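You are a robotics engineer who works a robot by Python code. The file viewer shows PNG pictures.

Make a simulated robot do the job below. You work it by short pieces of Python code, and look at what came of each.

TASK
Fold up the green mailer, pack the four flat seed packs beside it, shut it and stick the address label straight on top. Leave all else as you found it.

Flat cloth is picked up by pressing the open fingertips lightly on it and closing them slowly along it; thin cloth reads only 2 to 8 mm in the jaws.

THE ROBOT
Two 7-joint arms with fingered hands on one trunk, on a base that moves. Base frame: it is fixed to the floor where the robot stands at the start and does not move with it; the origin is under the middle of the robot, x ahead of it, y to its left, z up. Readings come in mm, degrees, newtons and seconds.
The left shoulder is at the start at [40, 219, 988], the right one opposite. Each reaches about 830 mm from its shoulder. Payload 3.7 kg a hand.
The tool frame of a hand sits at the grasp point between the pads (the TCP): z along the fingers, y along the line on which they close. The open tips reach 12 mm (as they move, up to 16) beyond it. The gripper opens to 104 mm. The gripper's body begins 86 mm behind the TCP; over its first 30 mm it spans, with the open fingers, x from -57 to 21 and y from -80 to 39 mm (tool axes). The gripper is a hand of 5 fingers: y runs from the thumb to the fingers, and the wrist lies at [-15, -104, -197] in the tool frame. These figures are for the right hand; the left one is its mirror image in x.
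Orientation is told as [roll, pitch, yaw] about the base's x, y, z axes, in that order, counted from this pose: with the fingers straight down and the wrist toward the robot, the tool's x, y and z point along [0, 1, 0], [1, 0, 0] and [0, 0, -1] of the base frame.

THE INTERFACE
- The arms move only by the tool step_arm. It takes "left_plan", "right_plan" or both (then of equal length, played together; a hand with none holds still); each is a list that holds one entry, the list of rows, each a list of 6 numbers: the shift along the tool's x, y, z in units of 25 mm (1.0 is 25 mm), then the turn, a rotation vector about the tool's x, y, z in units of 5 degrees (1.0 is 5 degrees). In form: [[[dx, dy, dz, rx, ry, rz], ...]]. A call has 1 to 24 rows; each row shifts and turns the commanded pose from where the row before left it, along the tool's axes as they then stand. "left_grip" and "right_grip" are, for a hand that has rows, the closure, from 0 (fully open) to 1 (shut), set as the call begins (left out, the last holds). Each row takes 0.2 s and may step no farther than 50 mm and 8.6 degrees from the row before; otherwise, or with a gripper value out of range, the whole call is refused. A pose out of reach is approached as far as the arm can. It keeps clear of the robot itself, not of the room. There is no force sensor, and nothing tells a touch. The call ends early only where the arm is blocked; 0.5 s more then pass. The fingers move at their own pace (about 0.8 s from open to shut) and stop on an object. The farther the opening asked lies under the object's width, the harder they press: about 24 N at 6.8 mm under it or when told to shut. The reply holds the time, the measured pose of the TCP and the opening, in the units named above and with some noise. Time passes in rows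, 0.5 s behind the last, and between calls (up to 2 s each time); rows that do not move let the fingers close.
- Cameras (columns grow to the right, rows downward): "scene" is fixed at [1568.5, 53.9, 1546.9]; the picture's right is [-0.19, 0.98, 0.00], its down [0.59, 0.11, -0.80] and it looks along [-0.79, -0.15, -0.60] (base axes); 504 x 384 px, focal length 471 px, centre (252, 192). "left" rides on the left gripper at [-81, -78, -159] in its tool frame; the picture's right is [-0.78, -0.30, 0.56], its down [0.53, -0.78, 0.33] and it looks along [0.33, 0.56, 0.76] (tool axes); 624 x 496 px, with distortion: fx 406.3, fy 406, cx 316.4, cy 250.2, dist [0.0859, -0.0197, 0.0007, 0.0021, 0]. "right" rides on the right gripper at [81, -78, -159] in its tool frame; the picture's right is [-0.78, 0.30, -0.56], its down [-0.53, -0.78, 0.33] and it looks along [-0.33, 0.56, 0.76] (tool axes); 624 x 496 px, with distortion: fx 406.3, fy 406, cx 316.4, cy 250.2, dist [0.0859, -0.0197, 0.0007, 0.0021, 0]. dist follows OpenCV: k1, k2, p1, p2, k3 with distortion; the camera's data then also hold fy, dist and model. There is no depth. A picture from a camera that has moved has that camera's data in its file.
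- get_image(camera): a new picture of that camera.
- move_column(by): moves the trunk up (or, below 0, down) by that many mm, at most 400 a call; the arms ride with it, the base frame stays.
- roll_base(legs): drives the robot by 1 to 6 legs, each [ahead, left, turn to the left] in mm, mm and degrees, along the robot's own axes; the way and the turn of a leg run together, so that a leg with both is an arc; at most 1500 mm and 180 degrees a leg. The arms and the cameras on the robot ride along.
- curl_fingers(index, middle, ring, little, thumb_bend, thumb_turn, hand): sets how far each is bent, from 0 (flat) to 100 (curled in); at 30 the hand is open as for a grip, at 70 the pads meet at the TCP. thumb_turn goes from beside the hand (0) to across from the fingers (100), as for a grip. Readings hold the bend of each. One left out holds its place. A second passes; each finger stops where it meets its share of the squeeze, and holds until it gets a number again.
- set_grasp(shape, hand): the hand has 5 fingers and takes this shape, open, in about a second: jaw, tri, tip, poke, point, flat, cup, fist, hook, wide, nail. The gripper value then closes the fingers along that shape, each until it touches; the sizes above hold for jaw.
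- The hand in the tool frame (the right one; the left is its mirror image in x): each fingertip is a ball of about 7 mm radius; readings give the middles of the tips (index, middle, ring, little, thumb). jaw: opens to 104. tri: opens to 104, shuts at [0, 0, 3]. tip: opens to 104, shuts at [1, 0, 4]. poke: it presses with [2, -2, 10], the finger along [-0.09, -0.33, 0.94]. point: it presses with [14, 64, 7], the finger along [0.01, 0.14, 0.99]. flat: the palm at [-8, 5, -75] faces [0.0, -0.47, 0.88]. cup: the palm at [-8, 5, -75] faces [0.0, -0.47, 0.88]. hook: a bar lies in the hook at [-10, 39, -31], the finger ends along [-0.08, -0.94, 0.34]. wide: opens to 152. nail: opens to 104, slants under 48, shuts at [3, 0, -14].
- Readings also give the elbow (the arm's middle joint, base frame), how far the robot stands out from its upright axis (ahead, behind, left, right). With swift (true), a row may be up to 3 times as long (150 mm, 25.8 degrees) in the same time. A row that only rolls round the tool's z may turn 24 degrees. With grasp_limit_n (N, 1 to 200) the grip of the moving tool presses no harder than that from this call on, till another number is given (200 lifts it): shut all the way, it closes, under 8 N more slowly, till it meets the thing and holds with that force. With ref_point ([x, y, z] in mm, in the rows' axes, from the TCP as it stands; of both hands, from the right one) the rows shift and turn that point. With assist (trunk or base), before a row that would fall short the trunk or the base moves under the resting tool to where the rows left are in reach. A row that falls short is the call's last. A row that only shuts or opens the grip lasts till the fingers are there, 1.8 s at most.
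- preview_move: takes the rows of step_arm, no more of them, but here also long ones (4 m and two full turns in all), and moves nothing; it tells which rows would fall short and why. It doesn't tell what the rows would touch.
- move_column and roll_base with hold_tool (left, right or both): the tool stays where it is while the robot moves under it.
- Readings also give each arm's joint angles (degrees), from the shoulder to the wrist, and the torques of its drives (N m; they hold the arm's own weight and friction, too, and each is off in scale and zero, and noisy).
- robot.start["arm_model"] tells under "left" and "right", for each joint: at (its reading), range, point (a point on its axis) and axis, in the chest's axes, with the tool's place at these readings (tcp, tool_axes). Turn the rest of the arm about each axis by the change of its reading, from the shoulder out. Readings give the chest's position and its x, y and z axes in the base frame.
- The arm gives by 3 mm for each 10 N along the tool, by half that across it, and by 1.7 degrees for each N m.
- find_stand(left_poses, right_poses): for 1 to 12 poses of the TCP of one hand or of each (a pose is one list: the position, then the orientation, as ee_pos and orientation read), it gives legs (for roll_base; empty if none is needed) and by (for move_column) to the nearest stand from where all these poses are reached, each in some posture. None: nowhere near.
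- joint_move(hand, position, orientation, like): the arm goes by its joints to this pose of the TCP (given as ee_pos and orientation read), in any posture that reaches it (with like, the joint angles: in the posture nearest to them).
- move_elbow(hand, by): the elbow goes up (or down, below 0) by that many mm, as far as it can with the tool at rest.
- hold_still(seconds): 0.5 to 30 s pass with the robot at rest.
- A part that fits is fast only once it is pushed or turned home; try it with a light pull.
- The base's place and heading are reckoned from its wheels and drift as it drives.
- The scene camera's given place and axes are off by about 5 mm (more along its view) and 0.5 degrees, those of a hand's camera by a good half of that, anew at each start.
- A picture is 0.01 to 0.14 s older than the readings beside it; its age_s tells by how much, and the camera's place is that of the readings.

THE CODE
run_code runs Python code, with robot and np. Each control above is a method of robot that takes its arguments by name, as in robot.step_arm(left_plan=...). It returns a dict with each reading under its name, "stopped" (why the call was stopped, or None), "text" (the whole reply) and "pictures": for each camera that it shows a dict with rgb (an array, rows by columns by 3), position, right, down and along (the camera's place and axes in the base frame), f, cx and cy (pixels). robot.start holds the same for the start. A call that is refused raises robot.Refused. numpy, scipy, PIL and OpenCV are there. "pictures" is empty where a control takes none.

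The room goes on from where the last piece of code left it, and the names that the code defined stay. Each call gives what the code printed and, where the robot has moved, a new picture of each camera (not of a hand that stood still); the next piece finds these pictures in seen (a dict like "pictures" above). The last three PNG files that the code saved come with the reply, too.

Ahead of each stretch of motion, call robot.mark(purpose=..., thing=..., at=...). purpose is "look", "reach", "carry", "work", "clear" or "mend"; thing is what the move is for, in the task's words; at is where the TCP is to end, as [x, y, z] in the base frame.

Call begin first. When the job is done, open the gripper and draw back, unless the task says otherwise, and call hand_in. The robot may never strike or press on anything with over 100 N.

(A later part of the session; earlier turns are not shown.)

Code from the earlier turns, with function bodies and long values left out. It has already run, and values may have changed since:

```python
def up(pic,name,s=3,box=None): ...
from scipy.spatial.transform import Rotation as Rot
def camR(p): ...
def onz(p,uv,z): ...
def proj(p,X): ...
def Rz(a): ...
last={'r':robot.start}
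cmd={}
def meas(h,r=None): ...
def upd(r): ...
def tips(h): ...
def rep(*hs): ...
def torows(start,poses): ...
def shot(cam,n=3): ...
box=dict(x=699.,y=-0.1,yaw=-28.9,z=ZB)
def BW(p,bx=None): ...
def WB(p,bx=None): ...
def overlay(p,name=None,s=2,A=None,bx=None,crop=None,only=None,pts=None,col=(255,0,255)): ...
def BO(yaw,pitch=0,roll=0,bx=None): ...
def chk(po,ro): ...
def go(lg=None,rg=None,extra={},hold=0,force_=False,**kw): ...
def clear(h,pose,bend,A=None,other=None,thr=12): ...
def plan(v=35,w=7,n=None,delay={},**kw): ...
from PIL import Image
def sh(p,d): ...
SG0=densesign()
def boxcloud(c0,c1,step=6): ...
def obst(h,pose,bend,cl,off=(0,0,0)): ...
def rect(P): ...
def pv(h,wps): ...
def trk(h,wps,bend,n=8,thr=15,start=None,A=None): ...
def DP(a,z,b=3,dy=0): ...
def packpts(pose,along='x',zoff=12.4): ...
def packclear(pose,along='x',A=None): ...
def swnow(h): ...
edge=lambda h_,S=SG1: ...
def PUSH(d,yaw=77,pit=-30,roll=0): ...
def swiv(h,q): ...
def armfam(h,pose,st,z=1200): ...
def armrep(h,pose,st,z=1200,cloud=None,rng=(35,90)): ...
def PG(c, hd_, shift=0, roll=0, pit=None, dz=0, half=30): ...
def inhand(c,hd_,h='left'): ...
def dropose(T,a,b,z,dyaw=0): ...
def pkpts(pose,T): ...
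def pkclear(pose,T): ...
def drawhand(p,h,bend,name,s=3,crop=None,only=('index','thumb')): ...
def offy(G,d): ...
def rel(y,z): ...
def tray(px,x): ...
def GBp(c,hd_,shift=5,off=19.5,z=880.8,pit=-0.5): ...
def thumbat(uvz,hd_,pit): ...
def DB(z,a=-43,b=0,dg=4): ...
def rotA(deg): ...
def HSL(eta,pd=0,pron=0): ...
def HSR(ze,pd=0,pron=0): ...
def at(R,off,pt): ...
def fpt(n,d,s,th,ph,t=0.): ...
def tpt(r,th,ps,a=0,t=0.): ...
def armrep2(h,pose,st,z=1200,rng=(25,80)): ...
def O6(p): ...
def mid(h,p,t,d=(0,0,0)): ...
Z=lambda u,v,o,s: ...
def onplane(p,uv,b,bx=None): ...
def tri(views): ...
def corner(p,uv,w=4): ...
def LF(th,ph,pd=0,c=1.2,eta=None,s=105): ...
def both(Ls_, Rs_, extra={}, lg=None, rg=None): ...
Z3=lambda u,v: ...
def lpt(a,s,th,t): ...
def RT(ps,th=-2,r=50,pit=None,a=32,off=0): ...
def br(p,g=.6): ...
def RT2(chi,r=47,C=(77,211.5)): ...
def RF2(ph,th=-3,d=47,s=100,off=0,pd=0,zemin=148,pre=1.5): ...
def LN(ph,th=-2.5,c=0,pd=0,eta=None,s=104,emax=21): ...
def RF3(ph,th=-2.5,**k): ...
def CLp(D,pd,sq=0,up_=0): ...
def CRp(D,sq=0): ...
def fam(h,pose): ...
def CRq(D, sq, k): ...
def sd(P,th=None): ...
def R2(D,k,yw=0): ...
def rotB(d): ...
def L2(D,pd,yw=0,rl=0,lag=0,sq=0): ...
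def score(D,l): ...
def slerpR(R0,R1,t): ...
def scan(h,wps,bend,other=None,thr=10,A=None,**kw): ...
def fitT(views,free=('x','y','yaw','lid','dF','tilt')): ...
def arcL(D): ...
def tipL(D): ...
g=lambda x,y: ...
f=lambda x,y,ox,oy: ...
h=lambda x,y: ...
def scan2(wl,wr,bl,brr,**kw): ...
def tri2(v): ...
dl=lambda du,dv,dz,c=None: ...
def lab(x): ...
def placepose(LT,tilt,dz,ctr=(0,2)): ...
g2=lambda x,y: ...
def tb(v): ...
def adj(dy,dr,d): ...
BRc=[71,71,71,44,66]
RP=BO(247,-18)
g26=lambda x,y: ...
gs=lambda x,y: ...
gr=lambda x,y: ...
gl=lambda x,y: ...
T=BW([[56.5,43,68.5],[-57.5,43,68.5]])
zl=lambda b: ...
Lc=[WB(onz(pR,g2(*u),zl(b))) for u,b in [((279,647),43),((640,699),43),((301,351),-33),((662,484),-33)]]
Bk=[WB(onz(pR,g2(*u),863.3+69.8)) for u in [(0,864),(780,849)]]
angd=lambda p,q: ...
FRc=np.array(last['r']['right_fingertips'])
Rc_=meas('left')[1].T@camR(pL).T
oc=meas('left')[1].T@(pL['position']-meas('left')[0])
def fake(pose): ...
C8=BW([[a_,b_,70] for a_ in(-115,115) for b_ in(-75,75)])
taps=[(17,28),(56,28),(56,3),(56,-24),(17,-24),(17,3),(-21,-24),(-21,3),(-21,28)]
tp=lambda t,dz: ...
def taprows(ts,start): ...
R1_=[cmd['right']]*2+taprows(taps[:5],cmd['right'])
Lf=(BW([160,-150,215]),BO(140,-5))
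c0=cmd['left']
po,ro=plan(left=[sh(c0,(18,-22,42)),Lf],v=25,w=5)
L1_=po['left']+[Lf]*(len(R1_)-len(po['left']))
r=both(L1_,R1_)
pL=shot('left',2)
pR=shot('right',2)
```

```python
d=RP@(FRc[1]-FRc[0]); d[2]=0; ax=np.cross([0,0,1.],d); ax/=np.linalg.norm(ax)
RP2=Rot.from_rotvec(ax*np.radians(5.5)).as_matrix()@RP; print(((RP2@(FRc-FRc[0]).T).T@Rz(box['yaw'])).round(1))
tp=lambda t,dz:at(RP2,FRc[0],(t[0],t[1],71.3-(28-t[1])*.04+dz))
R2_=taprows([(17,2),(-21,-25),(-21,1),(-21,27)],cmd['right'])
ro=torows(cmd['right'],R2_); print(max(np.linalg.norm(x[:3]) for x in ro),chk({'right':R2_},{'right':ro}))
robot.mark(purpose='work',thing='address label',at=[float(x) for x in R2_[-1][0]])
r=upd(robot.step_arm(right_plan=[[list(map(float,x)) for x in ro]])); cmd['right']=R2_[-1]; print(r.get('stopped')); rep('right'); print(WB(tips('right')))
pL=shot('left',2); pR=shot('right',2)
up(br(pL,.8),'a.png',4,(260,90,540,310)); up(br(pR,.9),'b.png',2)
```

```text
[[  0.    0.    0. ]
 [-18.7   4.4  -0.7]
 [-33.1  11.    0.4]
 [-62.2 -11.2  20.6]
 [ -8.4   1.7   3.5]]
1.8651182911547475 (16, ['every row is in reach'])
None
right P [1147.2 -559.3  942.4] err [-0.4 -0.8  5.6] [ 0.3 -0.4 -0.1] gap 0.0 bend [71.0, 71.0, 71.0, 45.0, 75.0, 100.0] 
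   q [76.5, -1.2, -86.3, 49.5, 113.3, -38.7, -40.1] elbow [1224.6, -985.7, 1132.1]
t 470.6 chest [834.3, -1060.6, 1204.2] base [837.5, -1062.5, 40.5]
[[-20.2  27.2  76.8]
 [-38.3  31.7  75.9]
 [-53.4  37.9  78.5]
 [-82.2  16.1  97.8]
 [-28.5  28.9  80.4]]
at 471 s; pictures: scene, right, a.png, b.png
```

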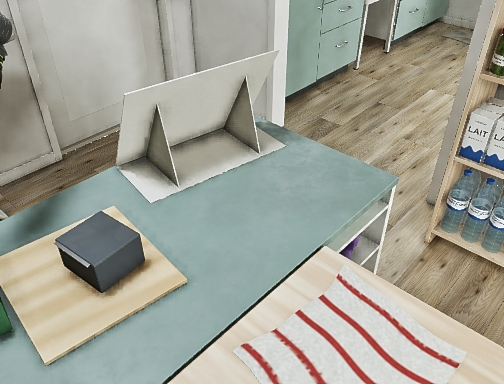

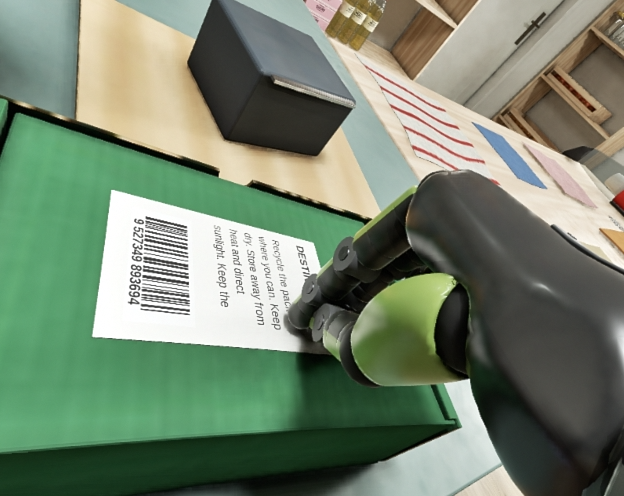

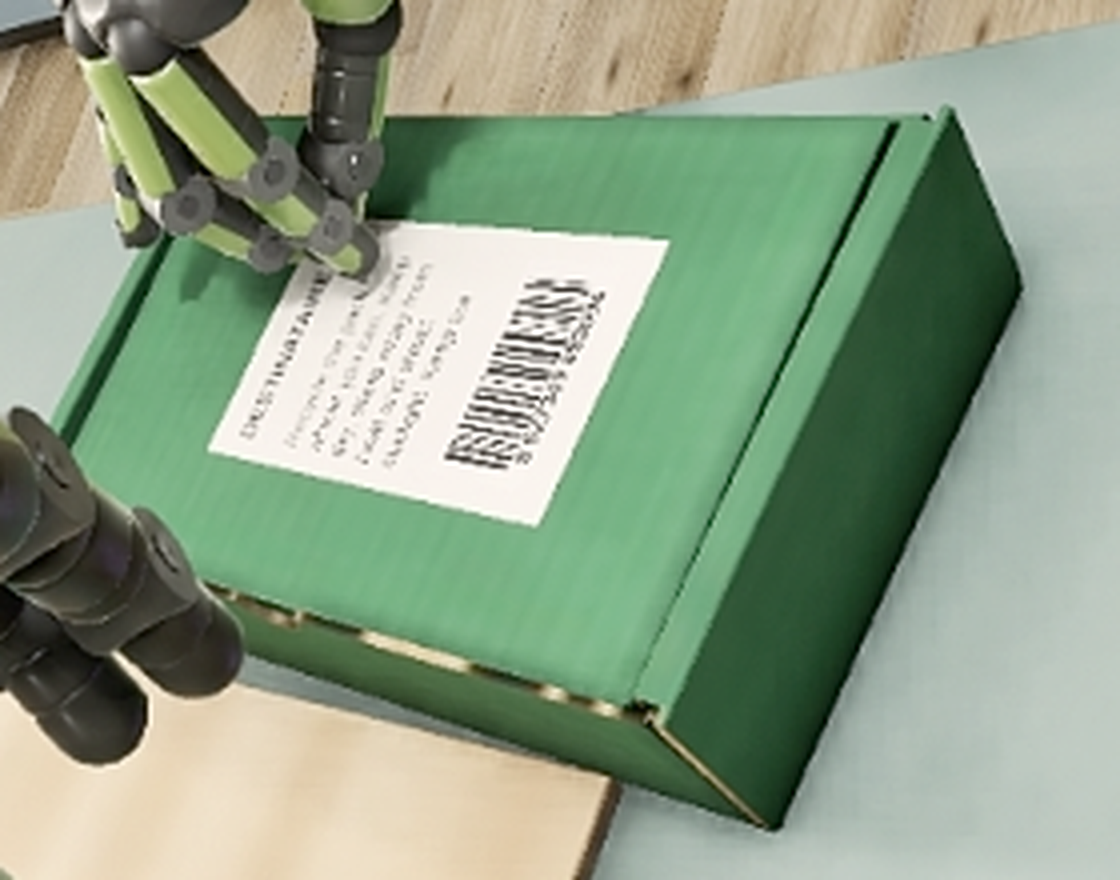

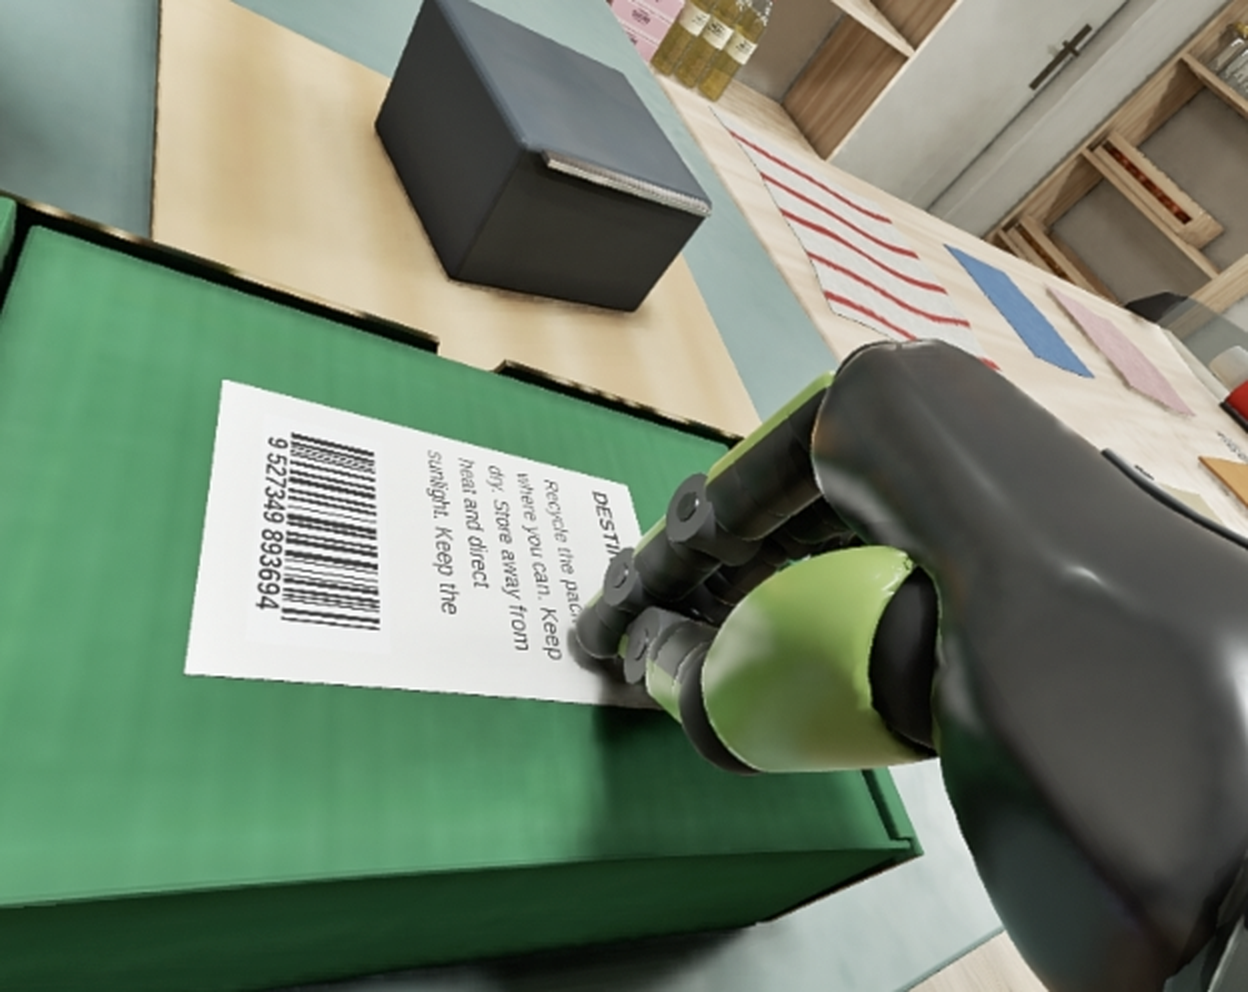

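```python
cR=cmd['right']; Rf=(BW([70,135,200]),BO(232,-12))
print(pv('right',[sh(cR,(0,0,30)),Rf]))
robot.mark(purpose='clear',thing='green mailer',at=[float(x) for x in Rf[0]])
go(right=[sh(cR,(2,4,34))],v=22)
Lg=sh(cmd['left'],(12,8,0))
r=go(right=[Rf],left=[Lg],v=30,lg=0.,rg=0.); rep()
pL=shot('left',3); pR=shot('right',3); pS=shot('scene',4)
up(br(pL,.8),'a.png',4,(260,90,540,320)); up(br(pR,.9),'b.png',2)
```

```text
(7, ['every row is in reach'])
left P [ 884.8 -590.2 1079. ] err [-0.7  0.   0.7] [ 0.1  0.  -0.1] gap 97.8 bend [31.0, 30.0, 95.0, 96.0, 33.0, 97.0] 
   q [8.7, 143.7, -31.3, 131.9, 11.2, 19.5, 99.4] elbow [582.1, -734.0, 1454.2]
right P [1158.9 -701.7 1062.5] err [-0.1 -0.4 -0.8] [0.3 0.1 0.1] gap 97.7 bend [33.0, 30.0, 30.0, 31.0, 34.0, 97.0] 
   q [109.6, 25.2, -108.4, 103.9, 82.9, -30.2, 29.1] elbow [1297.7, -1112.1, 1298.1]
t 473.4 chest [837.5, -1059.7, 1202.2] base [837.5, -1062.5, 40.5]
at 475 s; pictures: scene, right, left, a.png, b.png
```

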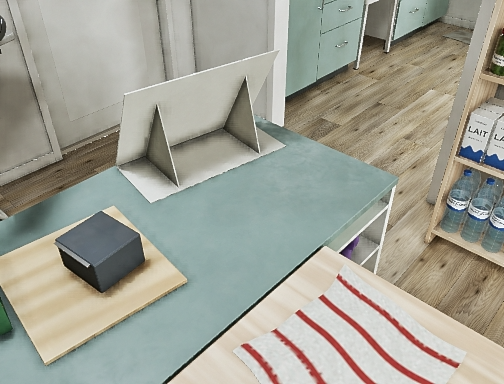

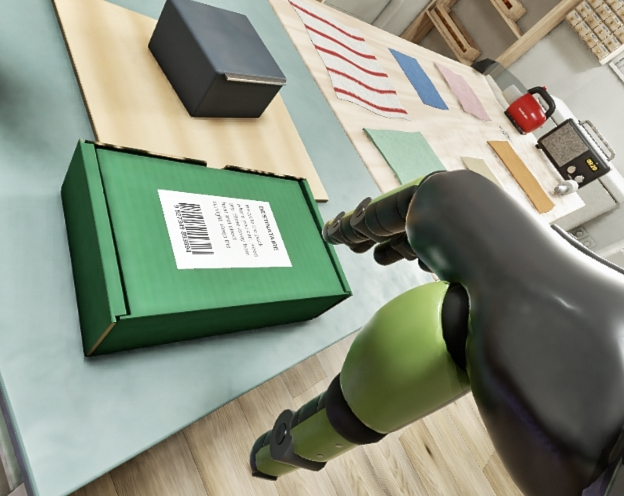

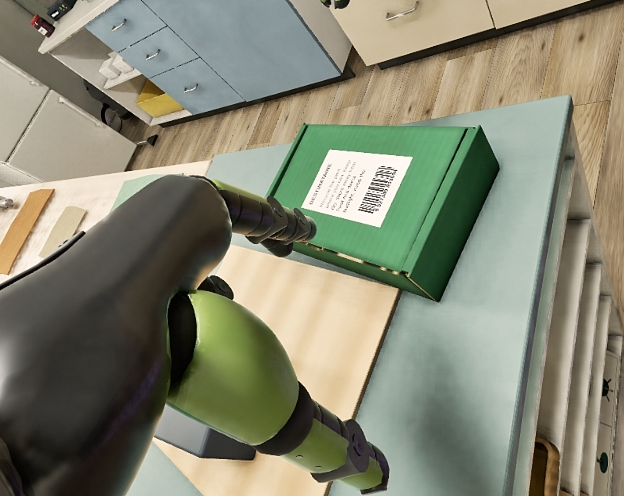

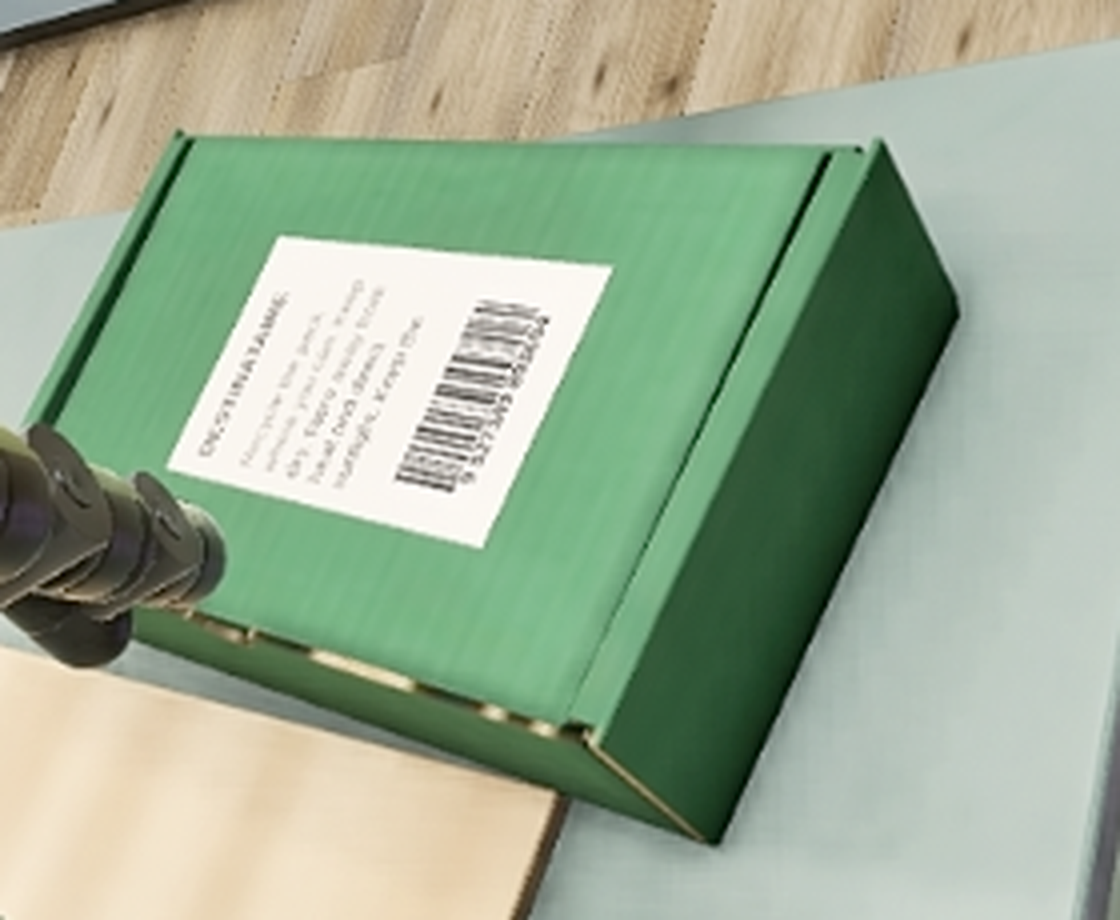

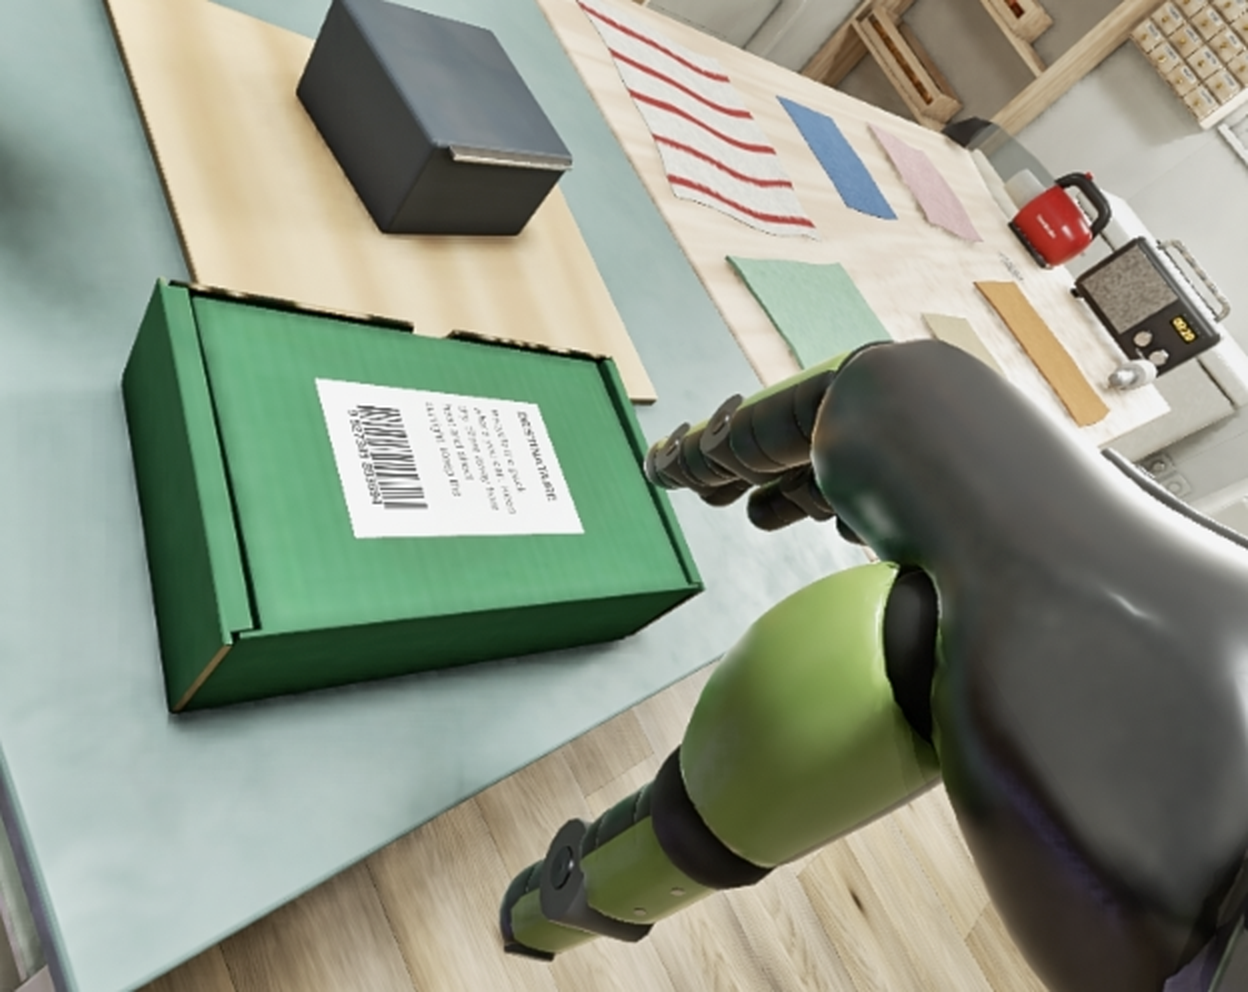

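```python
p0=pR; upd(robot.hold_still(seconds=6)); pR=shot('right',3); pS=shot('scene',4)
d=np.abs(pR['rgb'].astype(int)-p0['rgb'].astype(int)).max(2)[135:360,55:320]; print('box region change: px>40:',(d>40).sum(),'max',d.max())
Lc=np.array([WB(onz(pR,g2(*u),zl(b))) for u,b in [((355,538),43),((584,533),43),((538,403),-33),((315,379),-33)]]); print(Lc.round(1))
Bx=np.array([WB(onz(pR,g2(*u),863.3+70)) for u in [(229,643),(703,587),(610,359),(160,279)]]); print(Bx.round(1))
print('label',angd(Lc[0],Lc[1]),angd(Lc[3],Lc[2]),'box',angd(Bx[0],Bx[1]),angd(Bx[3],Bx[2]),'centre offset',(Lc.mean(0)-Bx.mean(0)).round(1))
s0=robot.start['pictures']['scene']['rgb']; Image.fromarray(np.hstack([s0,pS['rgb']])).resize((1512,576),Image.LANCZOS).save('a.png')
Image.fromarray((s0*.5+pS['rgb']*.5).astype(np.uint8)).resize((1260,960),Image.LANCZOS).save('b.png')
overlay(br(pR,.85),'c.png',s=3.5,only=[],crop=(50,120,370,370))
```

```text
box region change: px>40: 3 max 52
[[ 65.1  43.6  68.9]
 [-48.3  45.8  68.9]
 [-51.5 -31.4  65.9]
 [ 63.3 -32.2  65.9]]
[[ 115.    79.5   70. ]
 [-114.2   80.3   70. ]
 [-113.4  -65.    70. ]
 [ 114.8  -68.3   70. ]]
label -1.1 -0.4 box -0.2 -0.8 centre offset [ 6.6 -0.2 -2.6]
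at 485 s; pictures: scene, a.png, b.png, c.png
```

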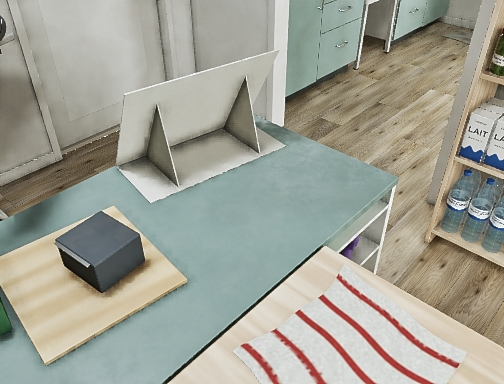

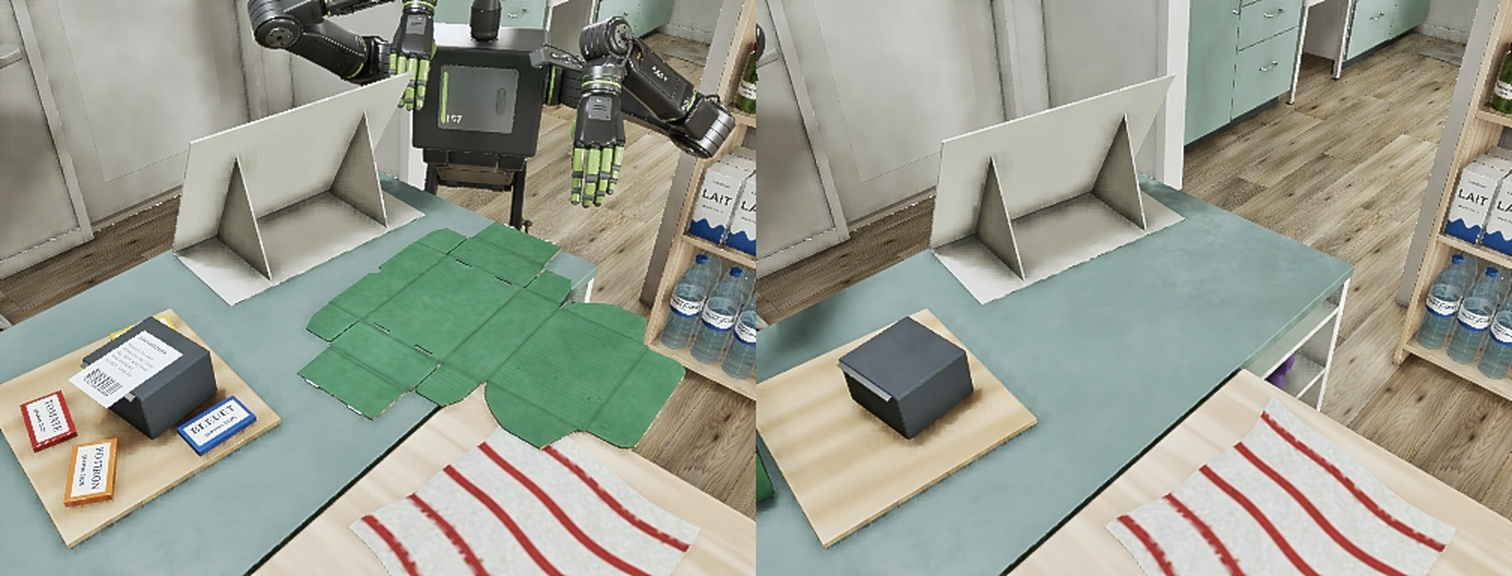

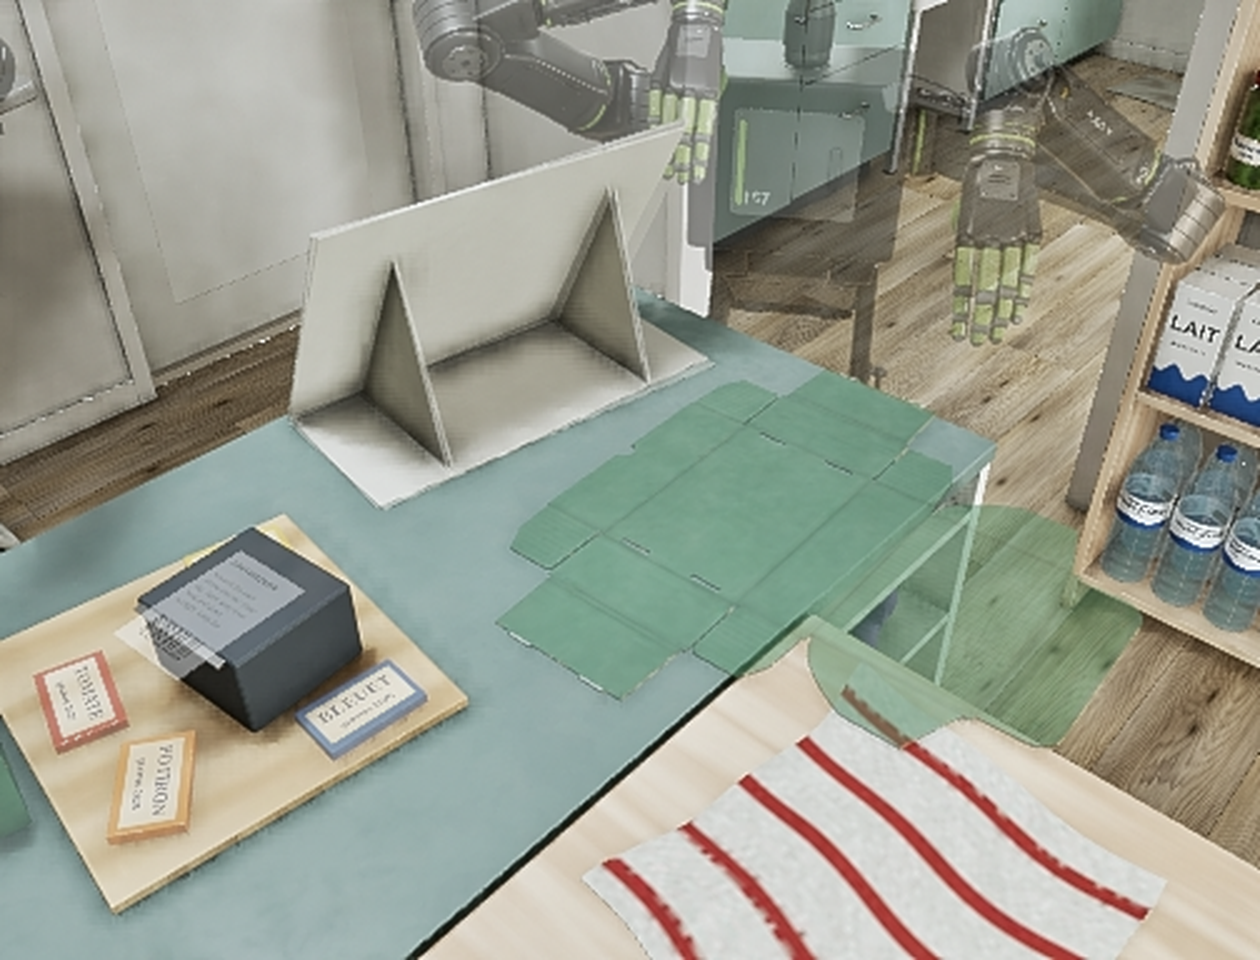

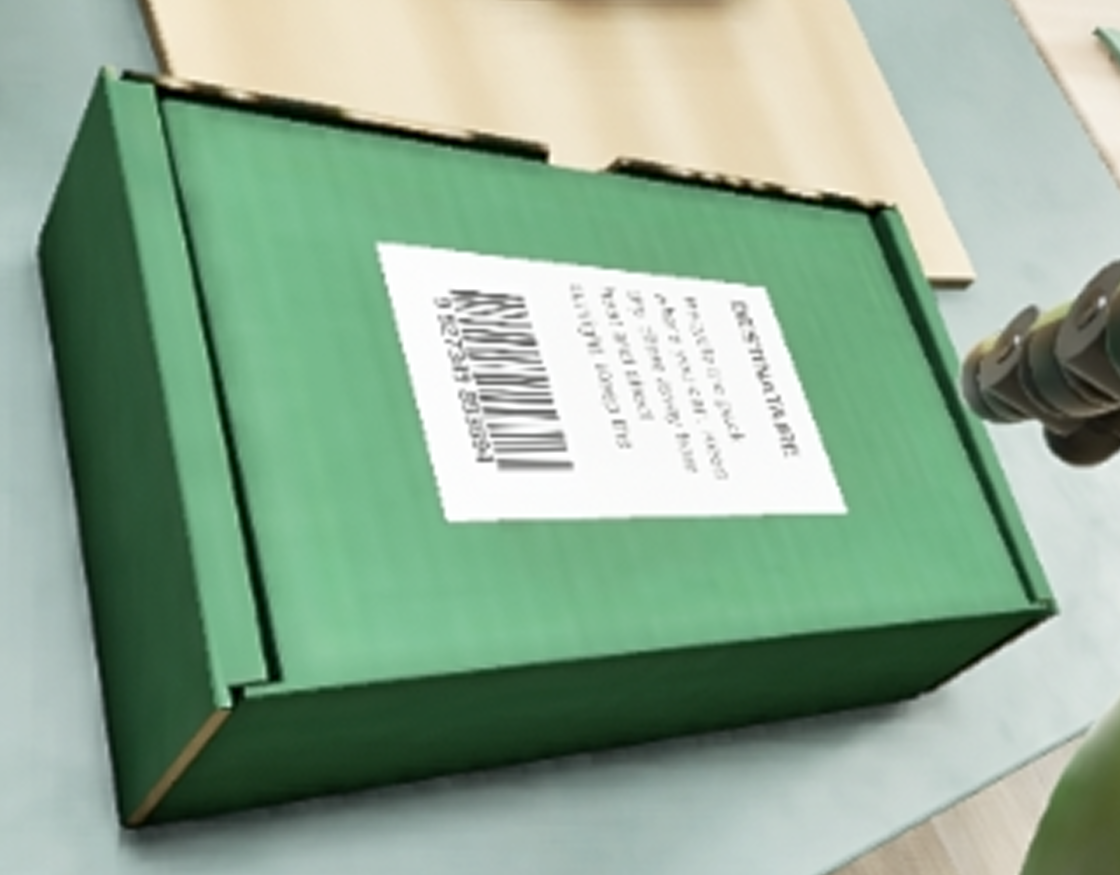

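Request:
hand_in()

```text
Handed in.
```

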